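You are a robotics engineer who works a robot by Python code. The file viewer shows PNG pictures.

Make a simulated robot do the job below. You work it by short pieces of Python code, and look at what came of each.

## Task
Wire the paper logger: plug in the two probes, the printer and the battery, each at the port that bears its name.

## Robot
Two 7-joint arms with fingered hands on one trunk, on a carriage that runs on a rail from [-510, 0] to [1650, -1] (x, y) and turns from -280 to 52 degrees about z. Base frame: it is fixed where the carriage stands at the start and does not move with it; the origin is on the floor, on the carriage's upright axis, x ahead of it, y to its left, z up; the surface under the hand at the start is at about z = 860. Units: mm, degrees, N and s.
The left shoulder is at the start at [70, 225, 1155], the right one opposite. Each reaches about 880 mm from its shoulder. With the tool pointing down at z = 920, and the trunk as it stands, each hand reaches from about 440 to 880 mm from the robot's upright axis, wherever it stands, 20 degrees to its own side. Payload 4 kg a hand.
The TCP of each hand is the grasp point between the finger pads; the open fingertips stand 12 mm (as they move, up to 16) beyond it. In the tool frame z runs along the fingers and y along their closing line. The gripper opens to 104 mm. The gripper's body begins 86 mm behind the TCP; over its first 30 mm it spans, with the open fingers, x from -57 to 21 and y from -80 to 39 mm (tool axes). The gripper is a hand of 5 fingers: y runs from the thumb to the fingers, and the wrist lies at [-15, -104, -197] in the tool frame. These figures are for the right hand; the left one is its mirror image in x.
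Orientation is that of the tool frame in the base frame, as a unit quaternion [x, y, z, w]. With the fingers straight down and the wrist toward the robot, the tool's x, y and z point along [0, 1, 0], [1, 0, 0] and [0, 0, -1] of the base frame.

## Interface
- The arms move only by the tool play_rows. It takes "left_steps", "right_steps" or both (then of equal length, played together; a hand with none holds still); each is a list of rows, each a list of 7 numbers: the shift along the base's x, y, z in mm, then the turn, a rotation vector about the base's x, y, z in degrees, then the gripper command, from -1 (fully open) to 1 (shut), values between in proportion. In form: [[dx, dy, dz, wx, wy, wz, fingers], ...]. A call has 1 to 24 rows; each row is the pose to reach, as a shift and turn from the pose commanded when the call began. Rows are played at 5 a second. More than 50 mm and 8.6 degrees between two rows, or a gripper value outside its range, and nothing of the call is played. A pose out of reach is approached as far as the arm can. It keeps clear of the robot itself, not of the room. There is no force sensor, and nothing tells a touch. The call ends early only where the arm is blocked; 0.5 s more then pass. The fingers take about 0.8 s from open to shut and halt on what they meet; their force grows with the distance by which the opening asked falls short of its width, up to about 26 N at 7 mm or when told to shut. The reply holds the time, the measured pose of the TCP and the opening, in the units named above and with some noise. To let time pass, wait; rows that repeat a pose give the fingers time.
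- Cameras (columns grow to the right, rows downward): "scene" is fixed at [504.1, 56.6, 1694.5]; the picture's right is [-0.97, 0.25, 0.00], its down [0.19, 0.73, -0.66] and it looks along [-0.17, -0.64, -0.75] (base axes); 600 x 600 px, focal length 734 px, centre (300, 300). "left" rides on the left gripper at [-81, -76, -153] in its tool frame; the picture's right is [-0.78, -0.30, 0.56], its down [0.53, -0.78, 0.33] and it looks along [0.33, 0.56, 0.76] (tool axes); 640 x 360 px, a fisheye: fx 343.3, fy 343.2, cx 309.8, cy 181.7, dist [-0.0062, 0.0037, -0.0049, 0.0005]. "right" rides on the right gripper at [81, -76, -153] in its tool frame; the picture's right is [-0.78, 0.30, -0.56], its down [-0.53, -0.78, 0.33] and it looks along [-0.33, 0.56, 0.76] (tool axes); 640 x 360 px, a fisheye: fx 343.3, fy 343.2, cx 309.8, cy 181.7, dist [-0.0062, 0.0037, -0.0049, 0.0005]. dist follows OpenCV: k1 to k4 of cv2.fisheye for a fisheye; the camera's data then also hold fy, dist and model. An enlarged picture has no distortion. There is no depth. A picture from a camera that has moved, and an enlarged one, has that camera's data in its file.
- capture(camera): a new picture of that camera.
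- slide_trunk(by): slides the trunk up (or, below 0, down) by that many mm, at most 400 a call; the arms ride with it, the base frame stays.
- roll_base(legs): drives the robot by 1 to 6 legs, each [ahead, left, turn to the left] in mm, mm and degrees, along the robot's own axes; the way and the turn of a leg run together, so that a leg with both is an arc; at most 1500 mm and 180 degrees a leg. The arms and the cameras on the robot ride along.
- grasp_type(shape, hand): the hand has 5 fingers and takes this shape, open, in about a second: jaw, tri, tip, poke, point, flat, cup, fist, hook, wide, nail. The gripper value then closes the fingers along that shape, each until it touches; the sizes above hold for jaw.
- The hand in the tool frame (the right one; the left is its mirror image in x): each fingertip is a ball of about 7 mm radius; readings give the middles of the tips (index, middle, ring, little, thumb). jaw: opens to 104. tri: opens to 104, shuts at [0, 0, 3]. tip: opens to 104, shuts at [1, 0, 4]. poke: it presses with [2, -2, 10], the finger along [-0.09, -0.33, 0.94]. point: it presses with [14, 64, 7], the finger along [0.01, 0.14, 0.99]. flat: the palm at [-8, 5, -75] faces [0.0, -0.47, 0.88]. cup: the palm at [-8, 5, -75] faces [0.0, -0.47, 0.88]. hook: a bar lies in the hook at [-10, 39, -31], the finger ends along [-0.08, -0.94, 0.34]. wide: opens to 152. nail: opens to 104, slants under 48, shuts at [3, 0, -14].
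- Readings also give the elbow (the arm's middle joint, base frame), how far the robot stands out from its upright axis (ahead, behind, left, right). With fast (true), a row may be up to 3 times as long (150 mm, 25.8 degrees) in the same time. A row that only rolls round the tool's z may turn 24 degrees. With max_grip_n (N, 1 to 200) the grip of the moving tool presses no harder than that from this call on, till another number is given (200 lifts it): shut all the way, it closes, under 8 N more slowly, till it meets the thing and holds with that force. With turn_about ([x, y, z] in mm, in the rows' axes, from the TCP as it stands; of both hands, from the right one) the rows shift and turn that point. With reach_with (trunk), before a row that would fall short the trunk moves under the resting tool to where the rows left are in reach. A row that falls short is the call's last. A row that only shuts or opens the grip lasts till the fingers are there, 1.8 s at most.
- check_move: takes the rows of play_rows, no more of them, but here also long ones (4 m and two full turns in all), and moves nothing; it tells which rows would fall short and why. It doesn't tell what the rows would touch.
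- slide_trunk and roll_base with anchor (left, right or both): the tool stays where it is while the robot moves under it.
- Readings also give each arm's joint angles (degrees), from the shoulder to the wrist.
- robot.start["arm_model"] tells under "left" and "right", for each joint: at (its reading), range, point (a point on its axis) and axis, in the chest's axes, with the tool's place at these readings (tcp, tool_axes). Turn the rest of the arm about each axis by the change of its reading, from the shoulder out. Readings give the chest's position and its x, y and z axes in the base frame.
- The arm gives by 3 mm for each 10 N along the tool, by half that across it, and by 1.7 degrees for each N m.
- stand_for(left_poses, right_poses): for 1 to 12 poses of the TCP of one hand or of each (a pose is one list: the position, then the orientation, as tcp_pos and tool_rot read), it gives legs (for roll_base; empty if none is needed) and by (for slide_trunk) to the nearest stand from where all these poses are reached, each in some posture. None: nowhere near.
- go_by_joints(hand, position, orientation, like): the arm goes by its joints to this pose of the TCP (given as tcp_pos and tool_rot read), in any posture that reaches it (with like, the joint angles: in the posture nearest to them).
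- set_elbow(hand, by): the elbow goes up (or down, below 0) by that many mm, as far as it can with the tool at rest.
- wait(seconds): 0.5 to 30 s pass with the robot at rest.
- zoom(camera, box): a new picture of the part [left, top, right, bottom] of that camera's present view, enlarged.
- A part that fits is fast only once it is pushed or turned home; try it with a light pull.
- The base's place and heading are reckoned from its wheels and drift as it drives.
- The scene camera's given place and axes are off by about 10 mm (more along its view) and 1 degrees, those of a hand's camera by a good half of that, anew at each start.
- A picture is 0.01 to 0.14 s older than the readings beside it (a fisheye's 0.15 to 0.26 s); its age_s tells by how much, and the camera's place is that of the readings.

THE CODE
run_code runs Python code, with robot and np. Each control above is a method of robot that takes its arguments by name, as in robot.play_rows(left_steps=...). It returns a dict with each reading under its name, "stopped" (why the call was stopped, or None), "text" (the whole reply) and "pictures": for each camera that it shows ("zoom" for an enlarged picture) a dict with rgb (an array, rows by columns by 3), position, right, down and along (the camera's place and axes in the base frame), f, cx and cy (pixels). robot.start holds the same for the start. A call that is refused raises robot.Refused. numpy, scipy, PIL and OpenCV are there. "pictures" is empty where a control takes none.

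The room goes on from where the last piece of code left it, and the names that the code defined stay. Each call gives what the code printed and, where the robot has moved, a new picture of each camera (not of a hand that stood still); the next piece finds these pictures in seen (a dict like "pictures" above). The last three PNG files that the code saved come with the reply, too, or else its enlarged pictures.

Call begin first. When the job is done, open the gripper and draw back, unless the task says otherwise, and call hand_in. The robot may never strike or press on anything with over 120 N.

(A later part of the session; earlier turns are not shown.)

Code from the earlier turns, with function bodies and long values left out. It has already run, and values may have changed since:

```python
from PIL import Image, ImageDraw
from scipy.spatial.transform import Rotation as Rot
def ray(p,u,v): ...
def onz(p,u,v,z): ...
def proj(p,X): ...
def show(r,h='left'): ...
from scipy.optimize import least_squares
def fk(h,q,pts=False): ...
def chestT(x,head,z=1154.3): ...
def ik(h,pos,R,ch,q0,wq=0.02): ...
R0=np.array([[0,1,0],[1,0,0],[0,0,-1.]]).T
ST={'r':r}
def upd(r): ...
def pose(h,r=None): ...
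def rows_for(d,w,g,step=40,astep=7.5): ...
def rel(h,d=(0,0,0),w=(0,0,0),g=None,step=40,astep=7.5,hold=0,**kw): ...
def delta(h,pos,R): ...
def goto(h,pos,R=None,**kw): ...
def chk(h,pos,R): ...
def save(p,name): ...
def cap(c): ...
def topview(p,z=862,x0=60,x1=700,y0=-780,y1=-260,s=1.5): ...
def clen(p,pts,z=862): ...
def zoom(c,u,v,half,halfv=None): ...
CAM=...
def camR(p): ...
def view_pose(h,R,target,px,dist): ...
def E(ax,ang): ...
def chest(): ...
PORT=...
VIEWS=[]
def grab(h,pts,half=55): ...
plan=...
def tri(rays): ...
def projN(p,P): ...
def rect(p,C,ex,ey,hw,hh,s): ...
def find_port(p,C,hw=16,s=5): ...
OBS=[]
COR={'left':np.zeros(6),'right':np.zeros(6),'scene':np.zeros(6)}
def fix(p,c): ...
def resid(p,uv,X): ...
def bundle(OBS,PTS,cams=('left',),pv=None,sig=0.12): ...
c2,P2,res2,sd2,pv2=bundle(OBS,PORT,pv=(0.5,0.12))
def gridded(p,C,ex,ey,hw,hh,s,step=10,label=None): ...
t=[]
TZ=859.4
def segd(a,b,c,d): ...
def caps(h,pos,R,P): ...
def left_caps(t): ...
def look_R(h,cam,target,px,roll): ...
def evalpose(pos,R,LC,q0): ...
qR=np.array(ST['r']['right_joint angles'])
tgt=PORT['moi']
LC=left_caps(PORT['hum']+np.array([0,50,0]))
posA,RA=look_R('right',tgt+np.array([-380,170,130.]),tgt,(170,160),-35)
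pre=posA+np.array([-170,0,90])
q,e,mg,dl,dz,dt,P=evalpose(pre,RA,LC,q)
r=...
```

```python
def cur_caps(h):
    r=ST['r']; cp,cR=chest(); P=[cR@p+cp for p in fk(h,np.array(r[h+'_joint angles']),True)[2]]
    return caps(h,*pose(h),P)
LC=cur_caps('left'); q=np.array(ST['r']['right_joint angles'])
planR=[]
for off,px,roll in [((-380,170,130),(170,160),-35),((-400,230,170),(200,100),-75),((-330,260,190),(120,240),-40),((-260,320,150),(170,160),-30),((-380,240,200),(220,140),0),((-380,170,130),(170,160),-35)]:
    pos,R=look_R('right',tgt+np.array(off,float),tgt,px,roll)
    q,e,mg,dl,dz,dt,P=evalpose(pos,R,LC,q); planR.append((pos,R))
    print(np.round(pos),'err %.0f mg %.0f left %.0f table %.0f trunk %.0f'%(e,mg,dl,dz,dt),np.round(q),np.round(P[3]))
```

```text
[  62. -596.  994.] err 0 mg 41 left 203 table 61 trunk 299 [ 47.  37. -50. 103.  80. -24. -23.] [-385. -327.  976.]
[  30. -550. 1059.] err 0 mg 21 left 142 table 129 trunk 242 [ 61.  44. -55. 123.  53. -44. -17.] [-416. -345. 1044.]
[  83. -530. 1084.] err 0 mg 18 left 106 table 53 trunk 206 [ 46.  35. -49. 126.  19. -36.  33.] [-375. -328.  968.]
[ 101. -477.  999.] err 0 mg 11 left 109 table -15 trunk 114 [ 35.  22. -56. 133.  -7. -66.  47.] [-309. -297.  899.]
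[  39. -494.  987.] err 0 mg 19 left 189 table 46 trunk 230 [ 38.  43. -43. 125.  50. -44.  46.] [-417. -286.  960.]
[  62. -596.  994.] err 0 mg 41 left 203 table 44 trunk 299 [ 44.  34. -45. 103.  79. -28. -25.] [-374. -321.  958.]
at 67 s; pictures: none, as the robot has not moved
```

```python
n0=len(VIEWS); grab('right',PORT)
for pos,R in planR:
    r=goto('right',pos,R); show(r,'right')
    if r['stopped']: break
    grab('right',PORT)
tiles=[]
for k in range(n0,len(VIEWS)):
    v=VIEWS[k]; row=[]
    for n in PORT:
        if n in v['z']:
            uv,im,sz=find_port(v['z'][n],PORT[n],hw=32,s=3)
            if uv is not None: print(k,n,sz,end='; ')
        else: im=np.zeros((192,192,3),np.uint8)
        row.append(im)
    tiles.append(np.vstack(row)); print()
Image.fromarray(np.hstack(tiles)).save('tiles.png')
save(VIEWS[-1]['z']['moi'],'zm.png')
```

```text
t 70.0 stop None right [60.3, -598.1, 991.8] [0.77, 0.503, 0.188, 0.345] open 0.0 q [76.3, 45.1, -89.1, 102.9, 109.4, -0.4, -34.2] elbow [-418.6, -362.2, 1093.1]
t 72.6 stop None right [29.7, -548.5, 1060.7] [0.674, 0.614, -0.127, 0.391] open 0.0 q [136.1, 31.4, -145.6, 123.6, 143.4, 24.5, -66.5] elbow [-358.0, -325.6, 1363.7]
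t 75.3 stop None right [83.7, -529.5, 1084.4] [0.782, 0.416, 0.155, 0.438] open 0.0 q [116.4, 36.0, -129.3, 126.2, 146.9, 46.5, -49.8] elbow [-375.7, -369.7, 1273.9]
t 78.2 stop None right [94.6, -497.6, 1036.4] [0.844, 0.342, 0.138, 0.39] open 0.0 q [125.6, 15.3, -141.5, 132.1, 164.1, 68.9, -38.0] elbow [-262.9, -378.8, 1332.0]
t 81.4 stop None right [39.5, -494.5, 984.1] [0.883, 0.298, 0.339, 0.128] open 0.0 q [114.7, 43.0, -135.1, 125.2, 152.3, 24.2, -18.9] elbow [-411.4, -357.3, 1248.1]
t 84.0 stop None right [60.6, -596.1, 993.7] [0.769, 0.502, 0.189, 0.347] open 0.0 q [93.3, 43.0, -111.8, 103.5, 96.5, 13.1, -11.6] elbow [-405.5, -375.5, 1162.6]
10 moi [6.   6.67]; 10 hum [6.33 6.67]; 
11 prn [11.33  5.  ]; 11 bat [6.67 6.33]; 11 moi [7. 7.]; 11 hum [7.67 7.33]; 
12 prn [12.33  5.67]; 12 bat [6.67 6.33]; 12 moi [7.33 7.33]; 12 hum [7.67 7.33]; 
13 prn [13.    5.67]; 13 bat [6.33 6.33]; 13 moi [7.33 7.33]; 13 hum [7.67 7.33]; 
14 prn [13.    5.67]; 14 bat [7.   6.67]; 14 moi [7.67 7.33]; 14 hum [7.67 7.67]; 
15 prn [13.    5.67]; 15 bat [6.33 6.67]; 15 moi [7.67 7.33]; 15 hum [7.67 7.33]; 
16 prn [11.33  5.  ]; 16 bat [6.67 6.33]; 16 moi [7.33 7.33]; 16 hum [7.33 7.33];
at 85 s; pictures: scene, right, tiles.png, zm.png
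```

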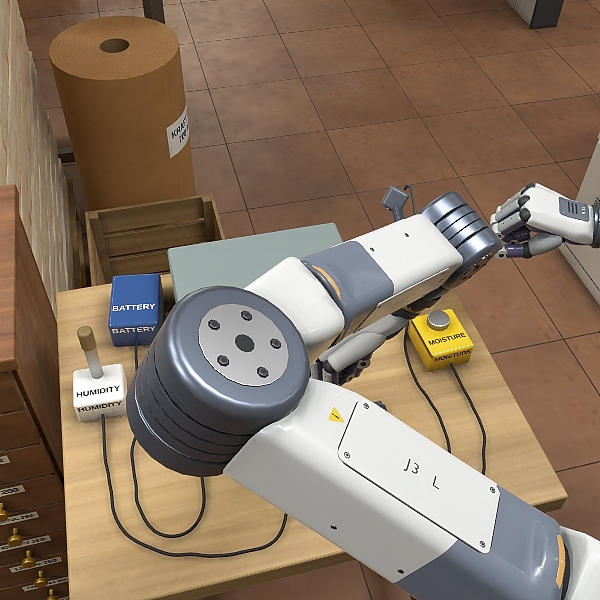

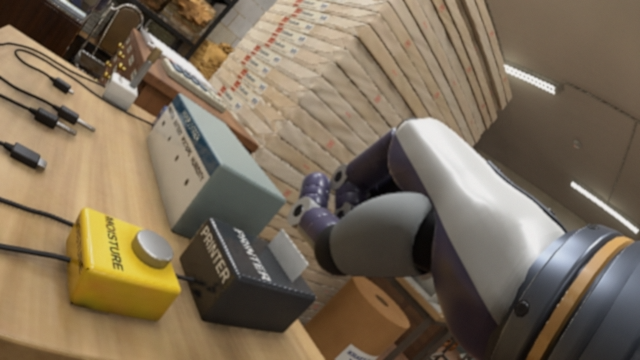

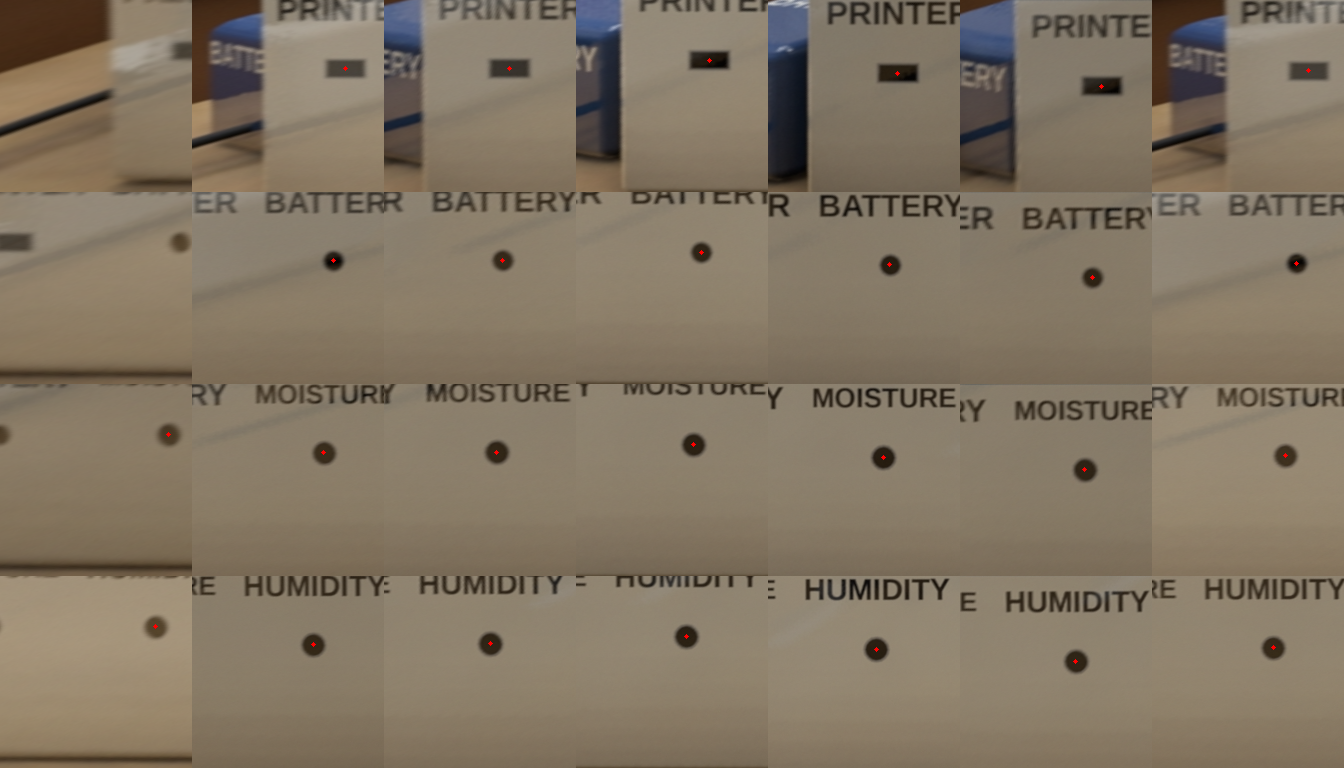

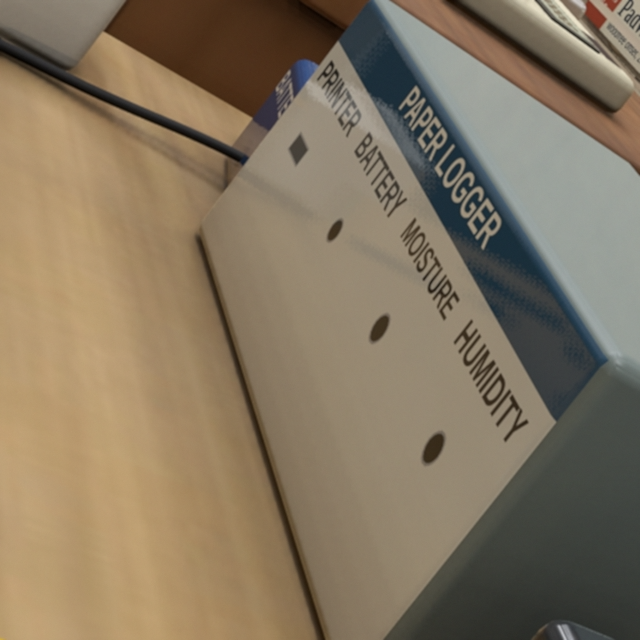

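```python
for k in range(n0,len(VIEWS)):
    v=VIEWS[k]
    for n in PORT:
        if n in v['z']:
            uv,im,sz=find_port(v['z'][n],PORT[n],hw=32,s=4)
            if uv is not None: OBS.append((k,n,v['z'][n],uv))
c3,P3,res3,sd3,pv3=bundle(OBS,PORT,cams=('left','right'),pv=(0.4,0.08))
print(c3,P3,'rms',np.sqrt((res3**2).mean()),sd3,pv3,sep='\n')
COR.update(c3); PORT.update(P3)
for k,v in enumerate(VIEWS): v['c']=c3[v['h']]+pv3[k]
for k in range(len(VIEWS)):
    print(k,[ (n,np.round(resid(fix(p,VIEWS[k]['h']),uv,PORT[n]),2).tolist()) for kk,n,p,uv in OBS if kk==k])
```

```text
{'left': array([ -1.56,   3.04, -11.69,  -0.32,  -0.33,  -0.54]), 'right': array([ -0.69,   0.44, -10.94,  -0.01,  -0.27,  -0.03])}
{'prn': array([ 450.2 , -619.9 ,  909.95]), 'bat': array([ 390.17, -619.83,  910.25]), 'moi': array([ 330.17, -620.02,  910.43]), 'hum': array([ 270.21, -619.89,  910.65])}
rms
0.03926310750785277
[0.93 0.76 0.84 0.12 0.13 0.11 0.72 0.84 1.31 0.11 0.09 0.15 0.51 0.49 0.79 0.4  0.44 0.73 0.37 0.41 0.68 0.41 0.41 0.66]
[[ 0.01 -0.18 -0.    0.03  0.   -0.03]
 [-0.07 -0.15 -0.    0.05 -0.01 -0.01]
 [ 0.    0.14  0.17 -0.04 -0.    0.02]
 [-0.34 -0.08 -0.15 -0.   -0.1  -0.02]
 [ 0.18 -0.13  0.1  -0.01  0.04 -0.1 ]
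 [-0.16  0.02  0.24 -0.01 -0.06 -0.02]
 [ 0.14  0.16  0.07 -0.02  0.03  0.05]
 [ 0.05 -0.01 -0.4   0.02  0.07  0.03]
 [ 0.25  0.36 -0.06 -0.03  0.05  0.09]
 [-0.07 -0.12  0.01  0.01 -0.01 -0.02]
 [-0.07 -0.01 -0.04  0.   -0.03  0.  ]
 [-0.11  0.26 -0.05 -0.05  0.    0.01]
 [-0.19 -0.11 -0.03 -0.03 -0.02  0.04]
 [-0.3   0.06  0.04 -0.07 -0.01  0.01]
 [ 0.22 -0.15  0.15  0.04  0.05 -0.05]
 [ 0.13 -0.1  -0.05  0.04 -0.   -0.01]
 [ 0.31  0.05 -0.06  0.07 -0.   -0.  ]]
0 [('moi', [-0.03, 0.45])]
1 [('prn', [0.14, 0.56]), ('bat', [0.16, 0.46]), ('moi', [0.13, 0.48]), ('hum', [0.17, 0.42])]
2 [('prn', [0.03, -0.51]), ('bat', [0.15, -0.41]), ('moi', [0.1, -0.38]), ('hum', [0.12, -0.36])]
3 [('prn', [1.03, 0.09]), ('bat', [0.9, 0.05]), ('moi', [0.79, 0.12]), ('hum', [0.69, 0.07])]
4 [('prn', [-0.53, 0.17]), ('bat', [-0.38, 0.32]), ('moi', [-0.34, 0.32]), ('hum', [-0.22, 0.54])]
5 [('prn', [0.55, 0.0]), ('bat', [0.61, -0.01]), ('moi', [0.64, 0.03]), ('hum', [0.71, 0.05])]
6 [('prn', [-0.3, -0.35]), ('bat', [-0.28, -0.42]), ('moi', [-0.26, -0.5]), ('hum', [-0.25, -0.51])]
7 [('prn', [-0.59, 0.22]), ('bat', [-0.64, 0.08]), ('moi', [-0.73, 0.05]), ('hum', [-0.82, -0.07])]
8 [('prn', [-0.7, -0.66]), ('bat', [-0.62, -0.75]), ('moi', [-0.63, -0.89]), ('hum', [-0.51, -0.89])]
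9 [('bat', [0.16, 0.27]), ('moi', [0.1, 0.27])]
10 [('moi', [0.41, 0.03]), ('hum', [0.39, 0.04])]
11 [('prn', [0.05, -0.64]), ('bat', [-0.04, -0.64]), ('moi', [0.12, -0.61]), ('hum', [0.14, -0.61])]
12 [('prn', [0.16, -0.12]), ('bat', [0.11, -0.06]), ('moi', [0.25, -0.05]), ('hum', [0.32, 0.04])]
13 [('prn', [0.3, -0.6]), ('bat', [0.32, -0.53]), ('moi', [0.34, -0.53]), ('hum', [0.49, -0.36])]
14 [('prn', [-0.64, 0.19]), ('bat', [-0.7, 0.19]), ('moi', [-0.72, 0.27]), ('hum', [-0.71, 0.33])]
15 [('prn', [0.03, 0.51]), ('bat', [-0.12, 0.35]), ('moi', [-0.03, 0.5]), ('hum', [-0.15, 0.4])]
16 [('prn', [-0.17, 0.61]), ('bat', [-0.18, 0.58]), ('moi', [-0.25, 0.48]), ('hum', [-0.37, 0.31])]
at 85 s; pictures: none, as the robot has not moved
```

```python
for n,x in zip(('prn','bat','moi','hum'),(450.2,390.2,330.2,270.2)): PORT[n]=np.array([x,-619.9,910.3])
TZ=860.2
def observe(target,cam=(-50,-450,1030),px=(150,160),roll=-35):
    pos,R=look_R('right',np.array(cam,float),target,px,roll)
    o=evalpose(pos,R,cur_caps('left'),np.array(ST['r']['right_joint angles']))
    print('obs',np.round(pos),'err %.0f mg %.0f left %.0f table %.0f trunk %.0f'%o[1:6])
    assert o[1]<1 and o[3]>10
    return goto('right',pos,R)
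def shot(h,X,half=55,name=None):
    full=fix(cap(h),h); u,v=proj(full,X); z=fix(zoom(h,u,v,half,half),h)
    return z
def look(z,C,hw,hh,s,up=(0,0,1)):
    # upright virtual view toward C
    d=np.array(C,float)-z['position'];d/=np.linalg.norm(d)
    ex=np.cross(d,up);ex/=np.linalg.norm(ex);ey=np.cross(d,ex)
    return rect(z,C,ex,ey,hw,hh,s)[0]
Rm=E('z',3.2)@R0
print(Rm@np.array([-1,0,0]))
gm=np.array([346.4,-449.5,0])+Rm@np.array([2.5,0,0])
r=goto('left',(gm[0],gm[1],905),Rm,g=0.4); show(r)
r=observe((346,-450,900),cam=(-80,-450,1010)); show(r,'right')
upd(robot.wait(seconds=1)); show(ST['r']); print(ST['r']['left_fingertips'])
zr=shot('right',(346,-450,920),70); zl=shot('left',(346,-455,880),80)
Image.fromarray(gridded(zr,(gm[0],-450,930),(0,-1,0),(0,0,-1),80,80,5)).save('a.png')
Image.fromarray(gridded(zl,(gm[0],-455,866.7),(-1,0,0),(0,1,0),50,50,8)).save('b.png')
```

```text
[ 0.06 -1.    0.  ]
t 86.1 stop None left [345.3, -445.6, 905.6] [0.685, 0.728, 0.0, -0.004] open 31.8 q [113.9, 42.1, -129.6, 113.7, -98.7, 95.4, -25.8] elbow [472.1, -265.4, 1250.9]
obs [  81. -545.  980.] err 0 mg 48 left 121 table 87 trunk 302
t 87.3 stop None right [82.9, -546.0, 979.2] [0.65, 0.622, 0.273, 0.34] open 0.0 q [98.7, 34.7, -127.5, 94.7, 55.3, 38.6, 28.9] elbow [-365.5, -395.2, 1190.7]
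t 88.3 stop None left [346.7, -443.5, 905.8] [0.685, 0.728, -0.001, -0.003] open 32.1 q [113.3, 42.0, -129.8, 113.7, -99.2, 95.0, -25.4] elbow [471.1, -266.9, 1254.5]
[[-8.0, 23.2, 3.9], [9.2, 22.8, 4.0], [25.3, -7.0, -56.3], [37.2, -8.1, -61.8], [-0.3, -23.1, 3.2]]
at 88 s; pictures: scene, right, left, a.png, b.png
```

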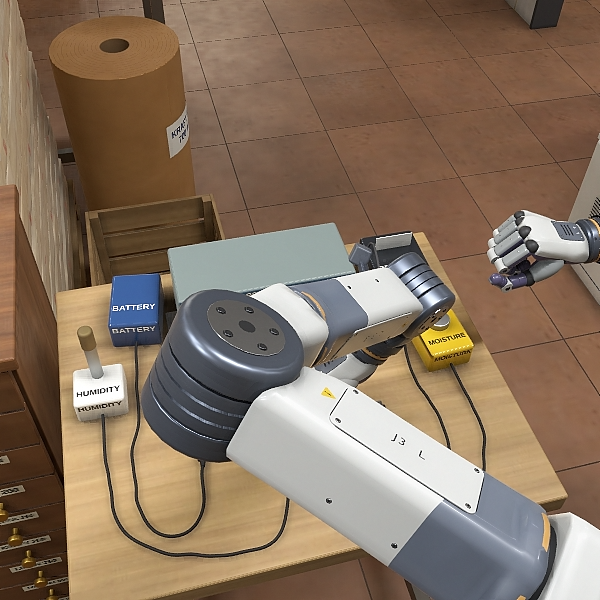

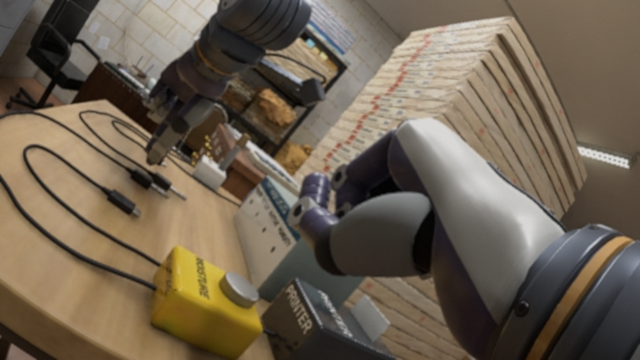

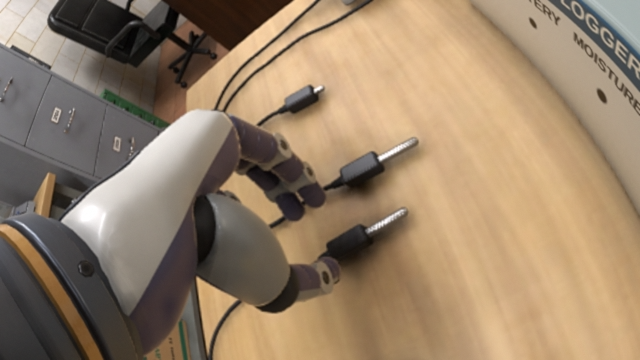

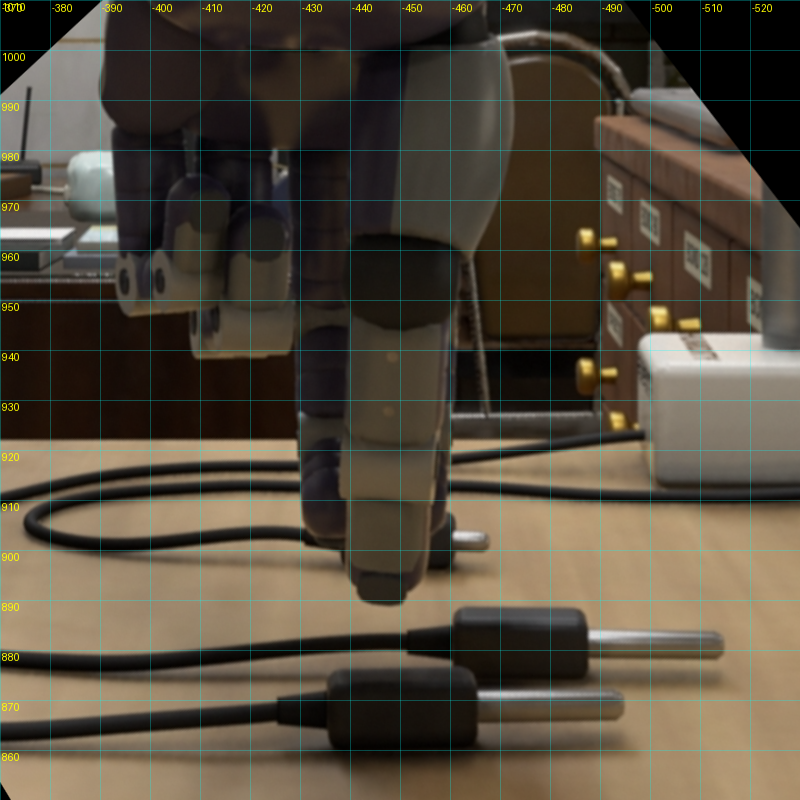

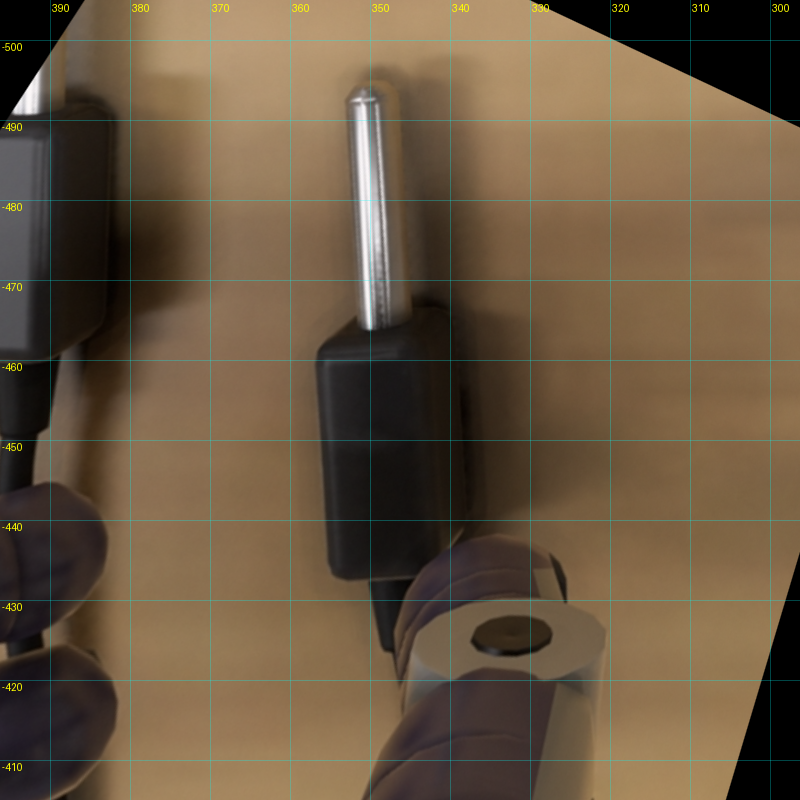

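```python
MT={}
for h in ('left','right'):
    ps=[];Rs=[]
    for v in VIEWS:
        if v['h']!=h: continue
        tp,tR=pose(h,v['r']); Rc=camR(v['full'])
        Rs.append(Rot.from_matrix(tR.T@Rc)); ps.append(tR.T@(v['full']['position']-tp))
    Rs=Rot.concatenate(Rs); Rm_=Rs.mean(); ps=np.array(ps)
    print(h,ps.mean(0),ps.std(0),np.degrees((Rm_.inv()*Rs).as_rotvec()).std(0)); print(np.round(Rm_.as_matrix().T,4).tolist())
    MT[h]=(ps.mean(0),Rm_.as_matrix())
def cpose(h,p=None):
    p=p or cap(h); U,_,Vt=np.linalg.svd(camR(p)); R=U@Vt@MT[h][1].T
    return np.array(p['position'])-R@MT[h][0],R
tp,tR=cpose('left'); print(tp,np.degrees(Rot.from_matrix(tR@Rm.T).as_rotvec()))
r=ST['r']; cp,cR=chest(); p,Rq=fk('left',np.array(r['left_joint angles'])); print('fk',cR@p+cp,cp)
for k,t in enumerate([(380,-420,1060)]+[t for R,t in plan]):
    print(t,pose('left',VIEWS[k]['r'])[0]-t,cpose('left',VIEWS[k]['full'])[0]-t)
v=VIEWS[4]; a=gridded(fix(v['z']['moi'],v['c']),(330,-619.9,912),(-1,0,0),(0,0,-1),30,62,6)
v=VIEWS[14]; b=gridded(fix(v['z']['moi'],v['c']),(330,-619.9,912),(-1,0,0),(0,0,-1),30,62,6)
v=VIEWS[16]; c=gridded(fix(v['z']['moi'],v['c']),(330,-619.9,912),(-1,0,0),(0,0,-1),30,62,6)
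Image.fromarray(np.hstack([a,b,c])).save('a.png')
```

```text
left [ -81.46  -76.14 -151.65] [0.57 0.74 0.68] [0.07 0.08 0.05]
[[-0.7755, -0.2964, 0.5575], [0.5354, -0.7767, 0.3318], [0.3346, 0.5558, 0.761]]
right [  81.94  -76.44 -153.2 ] [0.56 0.5  1.12] [0.06 0.06 0.07]
[[-0.7762, 0.2961, -0.5567], [-0.5348, -0.7768, 0.3325], [-0.334, 0.5558, 0.7613]]
[ 346.95 -445.61  906.62] [0.13 0.26 0.29]
fk [ 346.82 -444.37  906.86] [   0.3    0.4 1160.6]
(380, -420, 1060) [ 0.2 -1.3 -0.1] [-0.81 -0.63 -0.19]
(296, -449, 1028) [-1.4  0.2  0. ] [-2.33 -0.41 -0.76]
(352, -495, 1069) [1.8 0.2 1.7] [2.66 0.82 1.89]
(384, -500, 1072) [-0.1  0.5 -1.5] [-0.9   0.38 -1.95]
(453, -471, 1039) [-0.4  0.8 -1.2] [-0.6   1.45 -0.41]
(404, -523, 1082) [-1.8 -0.1  1.6] [-1.19 -0.18  0.7 ]
(453, -520, 1060) [ 1.5 -0.3  0.3] [ 1.4  -0.55  1.26]
(453, -470, 1045) [-0.9  0.7 -0.1] [-1.    0.99 -0.9 ]
(379, -470, 1050) [ 0.5  1.2 -2.4] [ 0.73 -0.54 -1.76]
(330, -420, 1010) [ 1.  -2.5  1.2] [ 1.66 -2.51  1.32]
at 88 s; pictures: a.png
```

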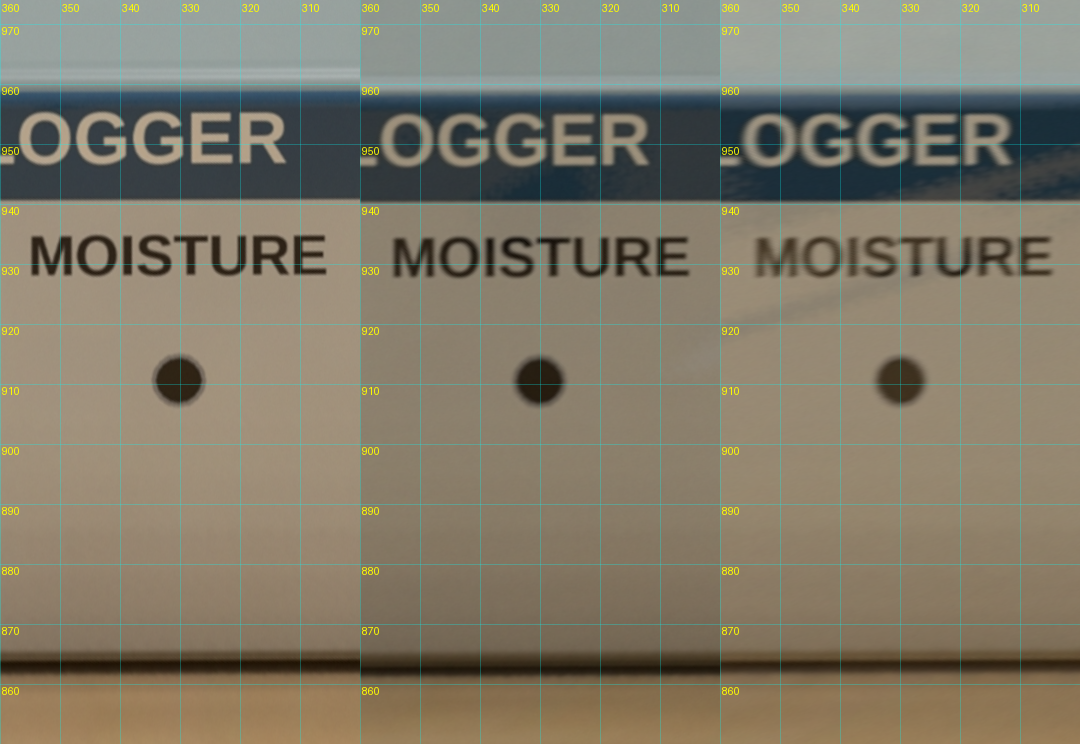

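```python
def fine(h,pos,R=None,step=8,settle=0.6,**kw):
    p,Rc=cpose(h); R=Rc if R is None else R
    r=rel(h,np.array(pos,float)-p,np.degrees(Rot.from_matrix(R@Rc.T).as_rotvec()),step=step,**kw)
    if settle: upd(robot.wait(seconds=settle))
    p,Rc=cpose(h); print('at',p,'err',p-pos,np.degrees(Rot.from_matrix(Rc@R.T).as_rotvec()),'open',ST['r'][h+'_opening'])
    return r
gm=np.array([346.85,-447.5,873.0])
fine('left',gm+[0,0,15],Rm,g=0.5)
fine('left',gm+[0,0,2],Rm,step=5)
def two(C,hw=45,hh=30,zplane=868):
    zr=shot('right',C,55); zl=shot('left',C,80)
    Image.fromarray(gridded(zr,C+np.array([0,0,8]),(0,-1,0),(0,0,-1),hw,hh,10)).save('a.png')
    Image.fromarray(gridded(zl,C,(-1,0,0),(0,1,0),40,45,8)).save('b.png')
    return zr,zl
zr,zl=two(np.array([347,-460,868.]))
print(ST['r']['left_fingertips'])
```

```text
at [ 345.45 -446.87  887.73] err [-1.4   0.63 -0.27] [ 0.06 -0.23 -0.24] open 26.9
at [ 346.83 -447.2   874.99] err [-0.02  0.3  -0.01] [-0.39  0.39  0.28] open 26.9
[[-8.2, 20.0, 4.4], [7.5, 19.8, 3.8], [25.3, -7.0, -56.3], [35.4, -7.8, -61.4], [-0.7, -20.2, 2.7]]
at 92 s; pictures: scene, left, a.png, b.png
```

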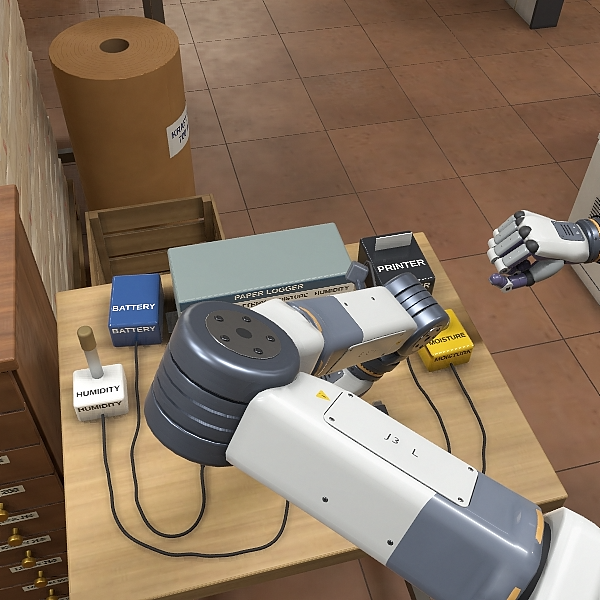

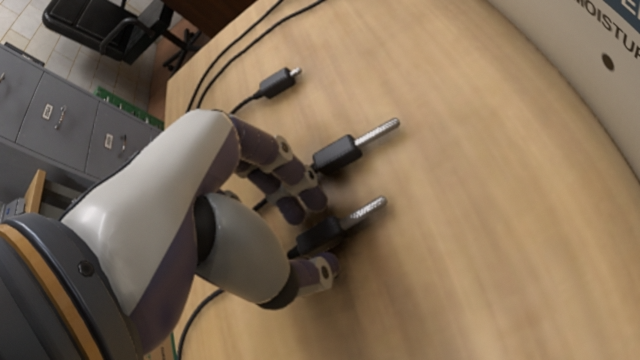

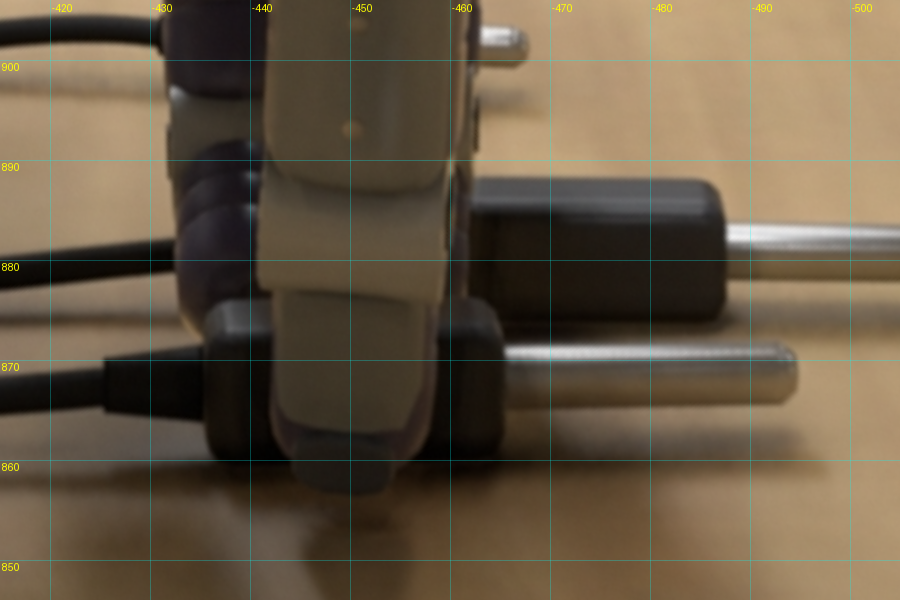

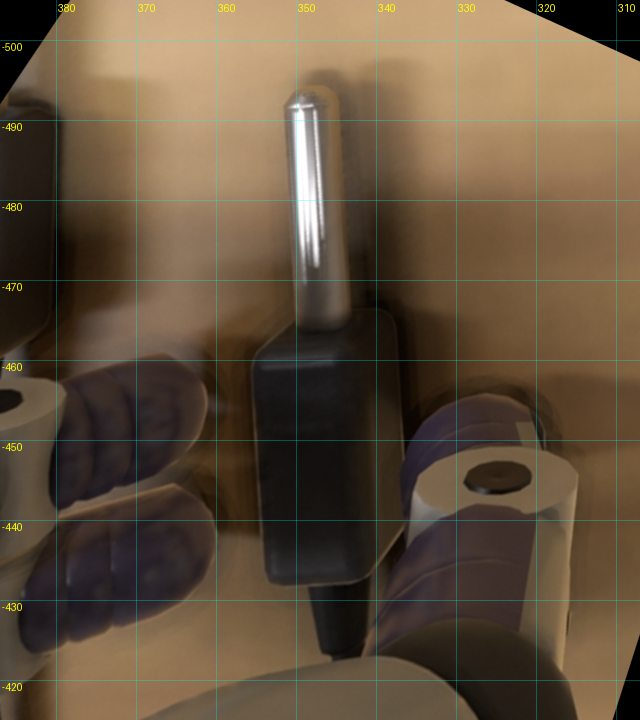

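```python
r=rel('left',(0,-0.7,-1.2),hold=1)
r=rel('left',g=1,hold=2,max_grip_n=6); print(r['left_opening'],r['left_fingertips'])
r=rel('left',g=1,hold=3,max_grip_n=200); print(r['left_opening'],r['left_fingertips'])
r=rel('left',(0,-5,24),step=6); upd(robot.wait(seconds=1)); r=ST['r']; print(r['left_opening'],r['left_fingertips'])
tp,tR=cpose('left'); print(tp)
zr,zl=two(tp+tR@np.array([-15,0,5.5]))
```

```text
12.0 [[-7.9, 11.3, 4.0], [9.2, 9.4, 3.5], [24.7, -6.9, -60.6], [35.7, -8.3, -66.3], [-0.5, -13.4, 3.5]]
8.6 [[-8.4, 10.5, 2.9], [8.6, 8.9, 2.7], [25.4, -5.1, -64.9], [37.5, -5.5, -70.7], [-1.2, -13.3, 1.9]]
8.5 [[-8.4, 10.5, 2.9], [8.6, 8.9, 2.7], [25.4, -5.1, -64.9], [37.5, -5.5, -70.7], [-1.2, -13.3, 1.9]]
[ 346.61 -454.53  897.42]
at 97 s; pictures: scene, left, a.png, b.png
```

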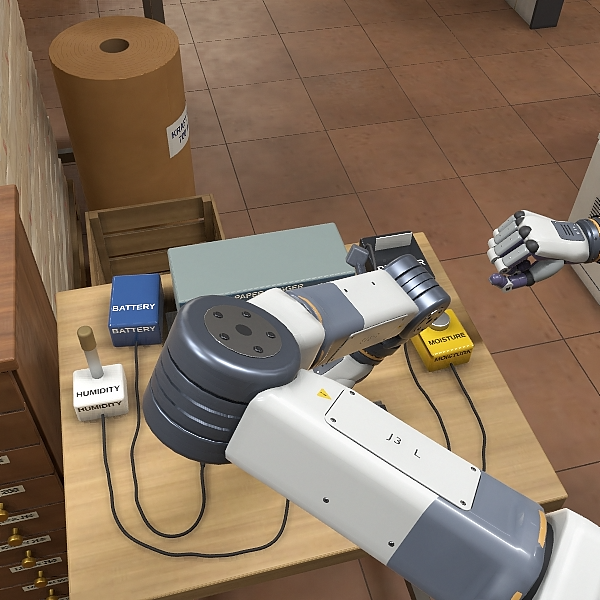

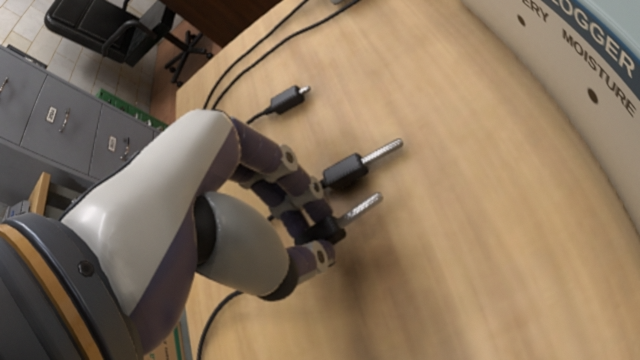

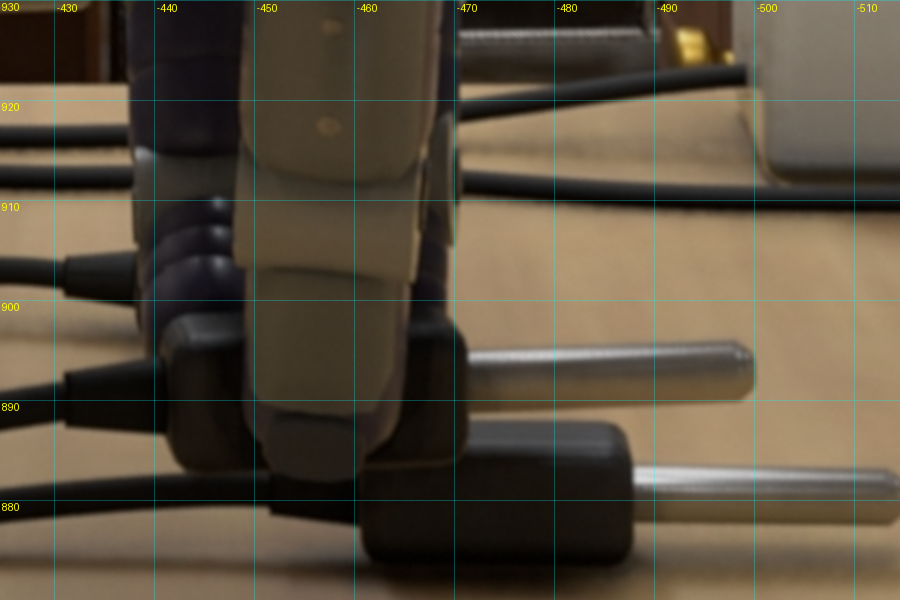

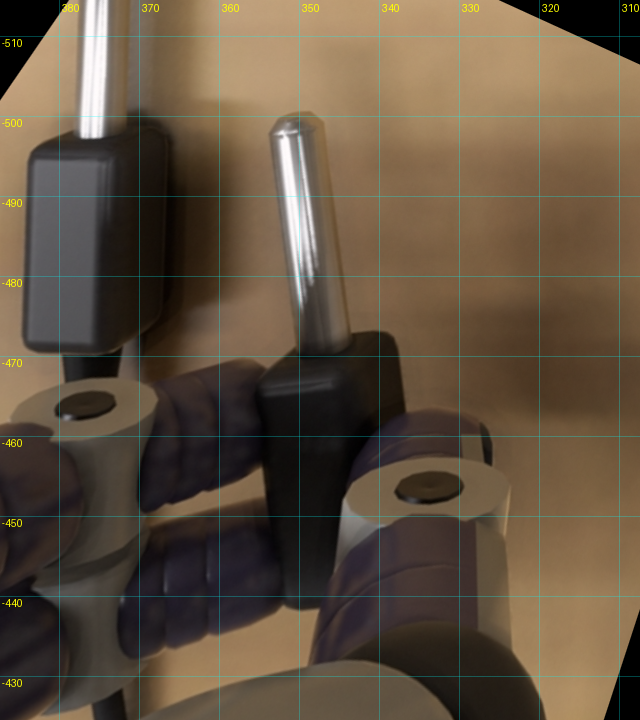

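```python
from scipy.ndimage import gaussian_filter, map_coordinates
def unit(v): v=np.array(v,float); return v/np.linalg.norm(v)
def strip(z,tip,ax,s0,s1,hw,s=12):
    # picture in the plane through the axis that faces the camera; columns run toward the tip
    d=unit(tip-ax*10-z['position']); n=unit(np.cross(d,ax))
    C=tip+ax*(s0+s1)/2
    im,P=rect(z,C,ax,n,(s1-s0)/2,hw,s); return im,n
def fit_edges(z,tip,ax,rad,s0,s1,rng=3.0,s=12):
    im,n=strip(z,tip,ax,s0,s1,rad+rng+1,s); f=gaussian_filter(im.astype(float),(1.0,4,0))
    g=np.sqrt(np.sqrt((np.gradient(f,axis=0)**2).sum(-1))); H,W=g.shape; cols=np.arange(0,W,3); t=(cols+.5)/W
    best=(-1,0,0)
    for a in np.arange(-rng,rng+.01,0.1):
        bs=np.arange(max(-rng,a-2.5),min(rng,a+2.5)+.01,0.1)
        off=a+(bs[:,None]-a)*t[None]
        e=[map_coordinates(g,[(off+sg*rad)*s+H/2-.5,np.broadcast_to(cols,off.shape)],order=1).mean(1) for sg in(-1,1)]
        sc=e[0]*e[1]; i=sc.argmax()
        if sc[i]>best[0]: best=(sc[i],a,bs[i])
    return tip+ax*s0+n*best[1],tip+ax*s1+n*best[2]
def axis_from(zs,tip,ax,rad,s0,s1,rng=3.0):
    N=[];b=[]
    for z in zs:
        A,B=fit_edges(z,tip,ax,rad,s0,s1,rng); o=z['position']; n=unit(np.cross(A-o,B-o)); N.append(n); b.append(n@o)
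    N=np.array(N); a2=np.linalg.svd(N)[2][-1]; a2*=np.sign(a2@ax)
    t2=np.linalg.lstsq(np.vstack([N,a2]),np.r_[b,a2@tip],rcond=None)[0]
    return t2,a2
def overlay(z,tip,ax,rad,L,s=14,extra=None,s0=-36,s1=10,hw=12):
    im,n=strip(z,tip,ax,s0,s1,hw,s); I=Image.fromarray(im); D=ImageDraw.Draw(I,'RGBA')
    X=lambda a:(a-s0)*s; Y=lambda b:(b+hw)*s
    for sg in(-1,1):
        for a in np.arange(-L,0,4): D.line([(X(a),Y(sg*rad)),(X(a+1.5),Y(sg*rad))],fill=(255,0,0,255))
    for a in range(-3,4): D.line([(X(a),Y(-0.6 if a else -5)),(X(a),Y(0.6 if a else 5))],fill=(0,255,0,200))
    D.line([(X(-L),Y(-5)),(X(-L),Y(5))],fill=(0,255,0,200))
    return np.asarray(I)
tip=np.array([350.6,-500.1,892.8]); ax=unit([0.12,-1,0.04])
for i in range(2): tip,ax=axis_from([zr,zl],tip,ax,3.15,-27,-4); print(tip,ax)
Image.fromarray(np.vstack([overlay(z,tip,ax,3.15,30) for z in (zr,zl)])).save('a.png')
print('in tool',tR.T@(tip-tp),tR.T@ax)
```

```text
[ 350.53 -500.12  892.21] [ 0.12 -0.99  0.02]
[ 350.53 -500.12  892.21] [ 0.12 -0.99  0.02]
in tool [-45.71   1.21   5.48] [-1.    0.06 -0.01]
at 97 s; pictures: a.png
```

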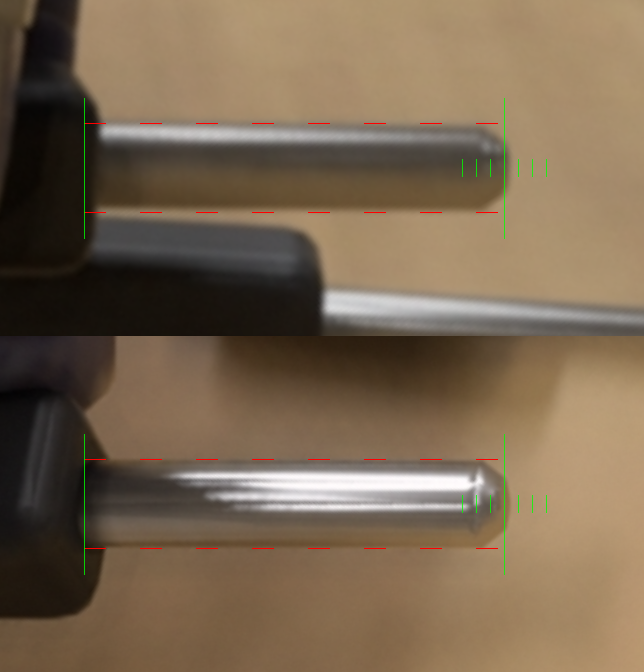

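```python
np.set_printoptions(precision=3,suppress=True,linewidth=160)
HELD={}
def set_held(tip,ax,tp,tR): HELD['tip']=tR.T@(tip-tp); HELD['ax']=tR.T@ax; print('in tool',HELD['tip'],HELD['ax'])
def align(a,b):
    v=np.cross(a,b); s=np.linalg.norm(v)
    return np.eye(3) if s<1e-9 else Rot.from_rotvec(v/s*np.arctan2(s,a@b)).as_matrix()
def pose_for(tipw,axw=(0,-1,0)):
    R=align(R0@HELD['ax'],np.array(axw,float))@R0
    return np.array(tipw,float)-R@HELD['tip'],R
def held_now():
    tp,tR=cpose('left'); return tp+tR@HELD['tip'],tR@HELD['ax'],tp,tR
tip,ax=axis_from([zr,zl],tip+ax*0.3,ax,3.0,-27,-4); set_held(tip,ax,tp,tR)
r=rel('left',(0,-10,22),step=10)
p,R=pose_for(PORT['moi']+[0,30,0]); fine('left',p,R,step=12)
observe(PORT['moi']+[0,15,0],cam=(-50,-450,1020),px=(170,160))
upd(robot.wait(seconds=1))
def measure(rad=3.0,L=30,s0=-27,s1=-4,rng=3.0):
    tip,ax,tp,tR=held_now(); print('pred',tip,ax)
    zr=shot('right',tip-ax*5,54); zl=shot('left',tip-ax*10,60)
    for i in range(2): tip,ax=axis_from([zr,zl],tip,ax,rad,s0,s1,rng)
    print('meas',tip,ax); set_held(tip,ax,tp,tR)
    Image.fromarray(np.vstack([overlay(z,tip,ax,rad,L) for z in (zr,zl)])).save('a.png')
    return zr,zl,tip,ax
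zr,zl,tip,ax=measure()
save(zr,'b.png')
```

```text
in tool [-46.019   0.927   5.384] [-0.998  0.053 -0.017]
at [ 331.371 -544.118  917.661] err [-0.333 -0.121  1.176] [-0.024 -0.099 -0.072] open 7.6
obs [  69. -592.  981.] err 0 mg 43 left 104 table 98 trunk 298
pred [ 329.827 -590.102  911.5  ] [-0.001 -1.     0.   ]
meas [ 327.857 -589.967  909.139] [-0.059 -0.998 -0.011]
in tool [-46.031  -1.05    7.742] [-1.    -0.005 -0.006]
at 103 s; pictures: scene, right, left, a.png, b.png
```

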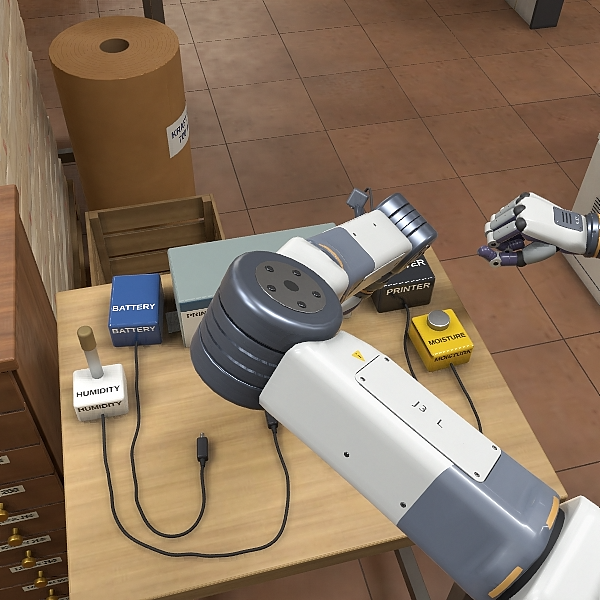

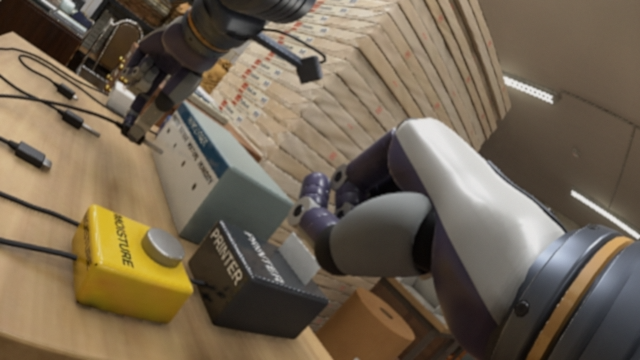

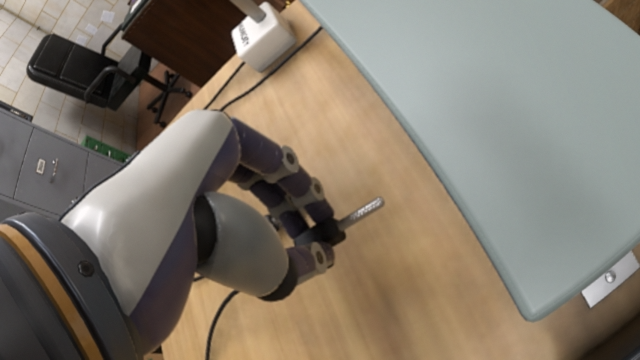

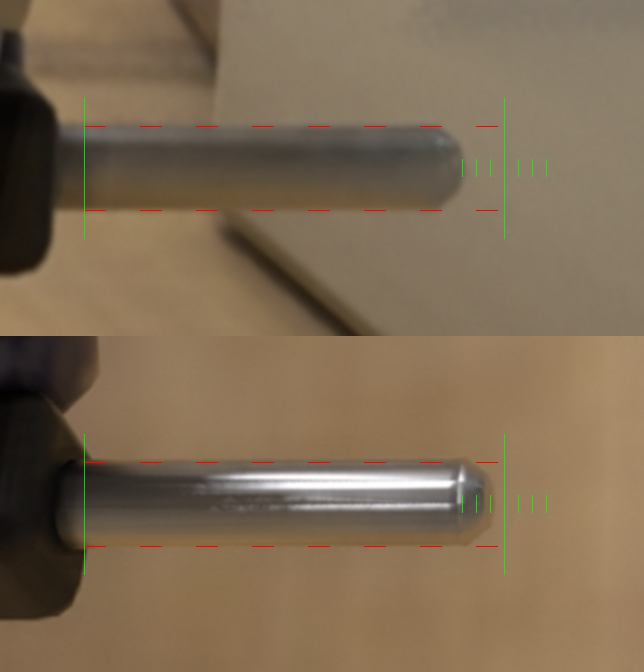

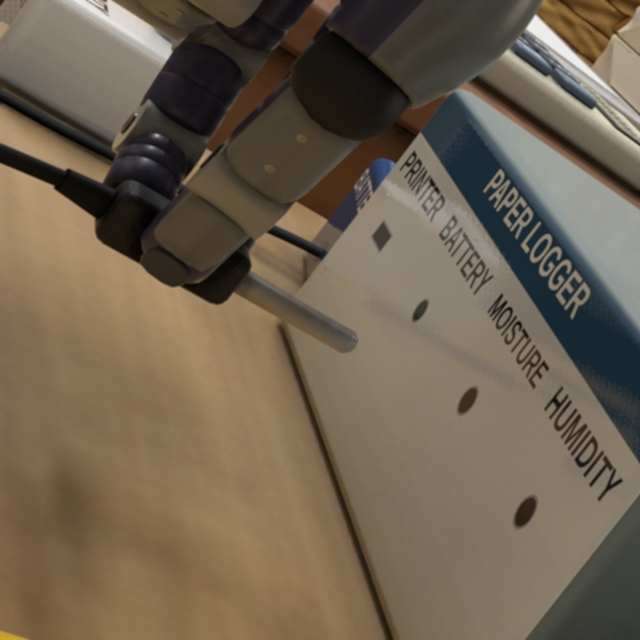

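```python
def anchor(z,names=('prn','bat','moi','hum'),verbose=True):
    obs=[]
    for n in names:
        u,v=proj(z,PORT[n])
        if not(20<u<620 and 20<v<620): continue
        uv,im,sz=find_port(z,PORT[n],hw=14,s=6)
        want={'prn':(13,5.8),'bat':(6.6,6.6)}.get(n,(7.4,7.4))
        if uv is not None and abs(sz[0]-want[0])<1.9 and abs(sz[1]-want[1])<1.0: obs.append((n,uv))
    if not obs: print('no anchor'); return z
    f=lambda c:np.r_[np.concatenate([resid(fix(z,c),uv,PORT[n]) for n,uv in obs])/0.1,c[:3]/0.5,c[3:]/0.1]
    s=least_squares(f,np.zeros(6))
    if verbose: print('anchor',[(n,np.round(resid(z,uv,PORT[n]),2).tolist()) for n,uv in obs],'after',np.abs(s.fun[:-6]*0.1).max().round(2))
    return fix(z,s.x)
def measure(rad=3.0,L=30,s0=-27,s1=-4,rng=3.0,names=('prn','bat','moi','hum')):
    tip,ax,tp,tR=held_now(); print('pred',tip,ax,'tcp',tp)
    zr=anchor(shot('right',tip+ax*5,54),names); zl=shot('left',tip-ax*10,60)
    for i in range(2): tip,ax=axis_from([zr,zl],tip,ax,rad,s0,s1,rng)
    print('meas',tip,ax); set_held(tip,ax,tp,tR)
    Image.fromarray(np.vstack([overlay(z,tip,ax,rad,L) for z in (zr,zl)])).save('a.png')
    return zr,zl,tip,ax
zr,zl,tip,ax=measure()
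r=upd(robot.wait(seconds=3)); print(r['left_opening'],r['left_fingertips'])
zr,zl,tip,ax=measure()
Image.fromarray(look(zr,tip-ax*40,35,25,12)).save('b.png')
Image.fromarray(look(zl,tip-ax*35,30,25,12,up=(0,-1,0))).save('c.png')
```

```text
pred [ 327.857 -589.967  909.139] [-0.059 -0.998 -0.011] tcp [ 331.377 -544.199  917.674]
anchor [('prn', [-1.43, 0.13]), ('bat', [-1.26, -0.04]), ('moi', [-0.92, -0.26]), ('hum', [-0.8, -0.5])] after 0.14
meas [ 327.839 -589.971  909.437] [-0.051 -0.999 -0.018]
in tool [-46.031  -1.068   7.444] [-1.     0.004  0.   ]
7.3 [[-9.4, 9.4, 3.4], [9.9, 8.5, 2.6], [24.7, -4.6, -65.8], [37.5, -5.5, -70.7], [-1.1, -13.9, 1.7]]
pred [ 327.838 -589.963  909.439] [-0.051 -0.999 -0.018] tcp [ 331.375 -544.191  917.677]
anchor [('prn', [-1.53, 0.11]), ('bat', [-1.35, -0.05]), ('moi', [-1.01, -0.28]), ('hum', [-0.89, -0.54])] after 0.15
meas [ 328.862 -589.987  909.383] [-0.025 -0.999 -0.02 ]
in tool [-46.001  -0.044   7.501] [-1.     0.029  0.003]
at 106 s; pictures: scene, a.png, b.png, c.png
```

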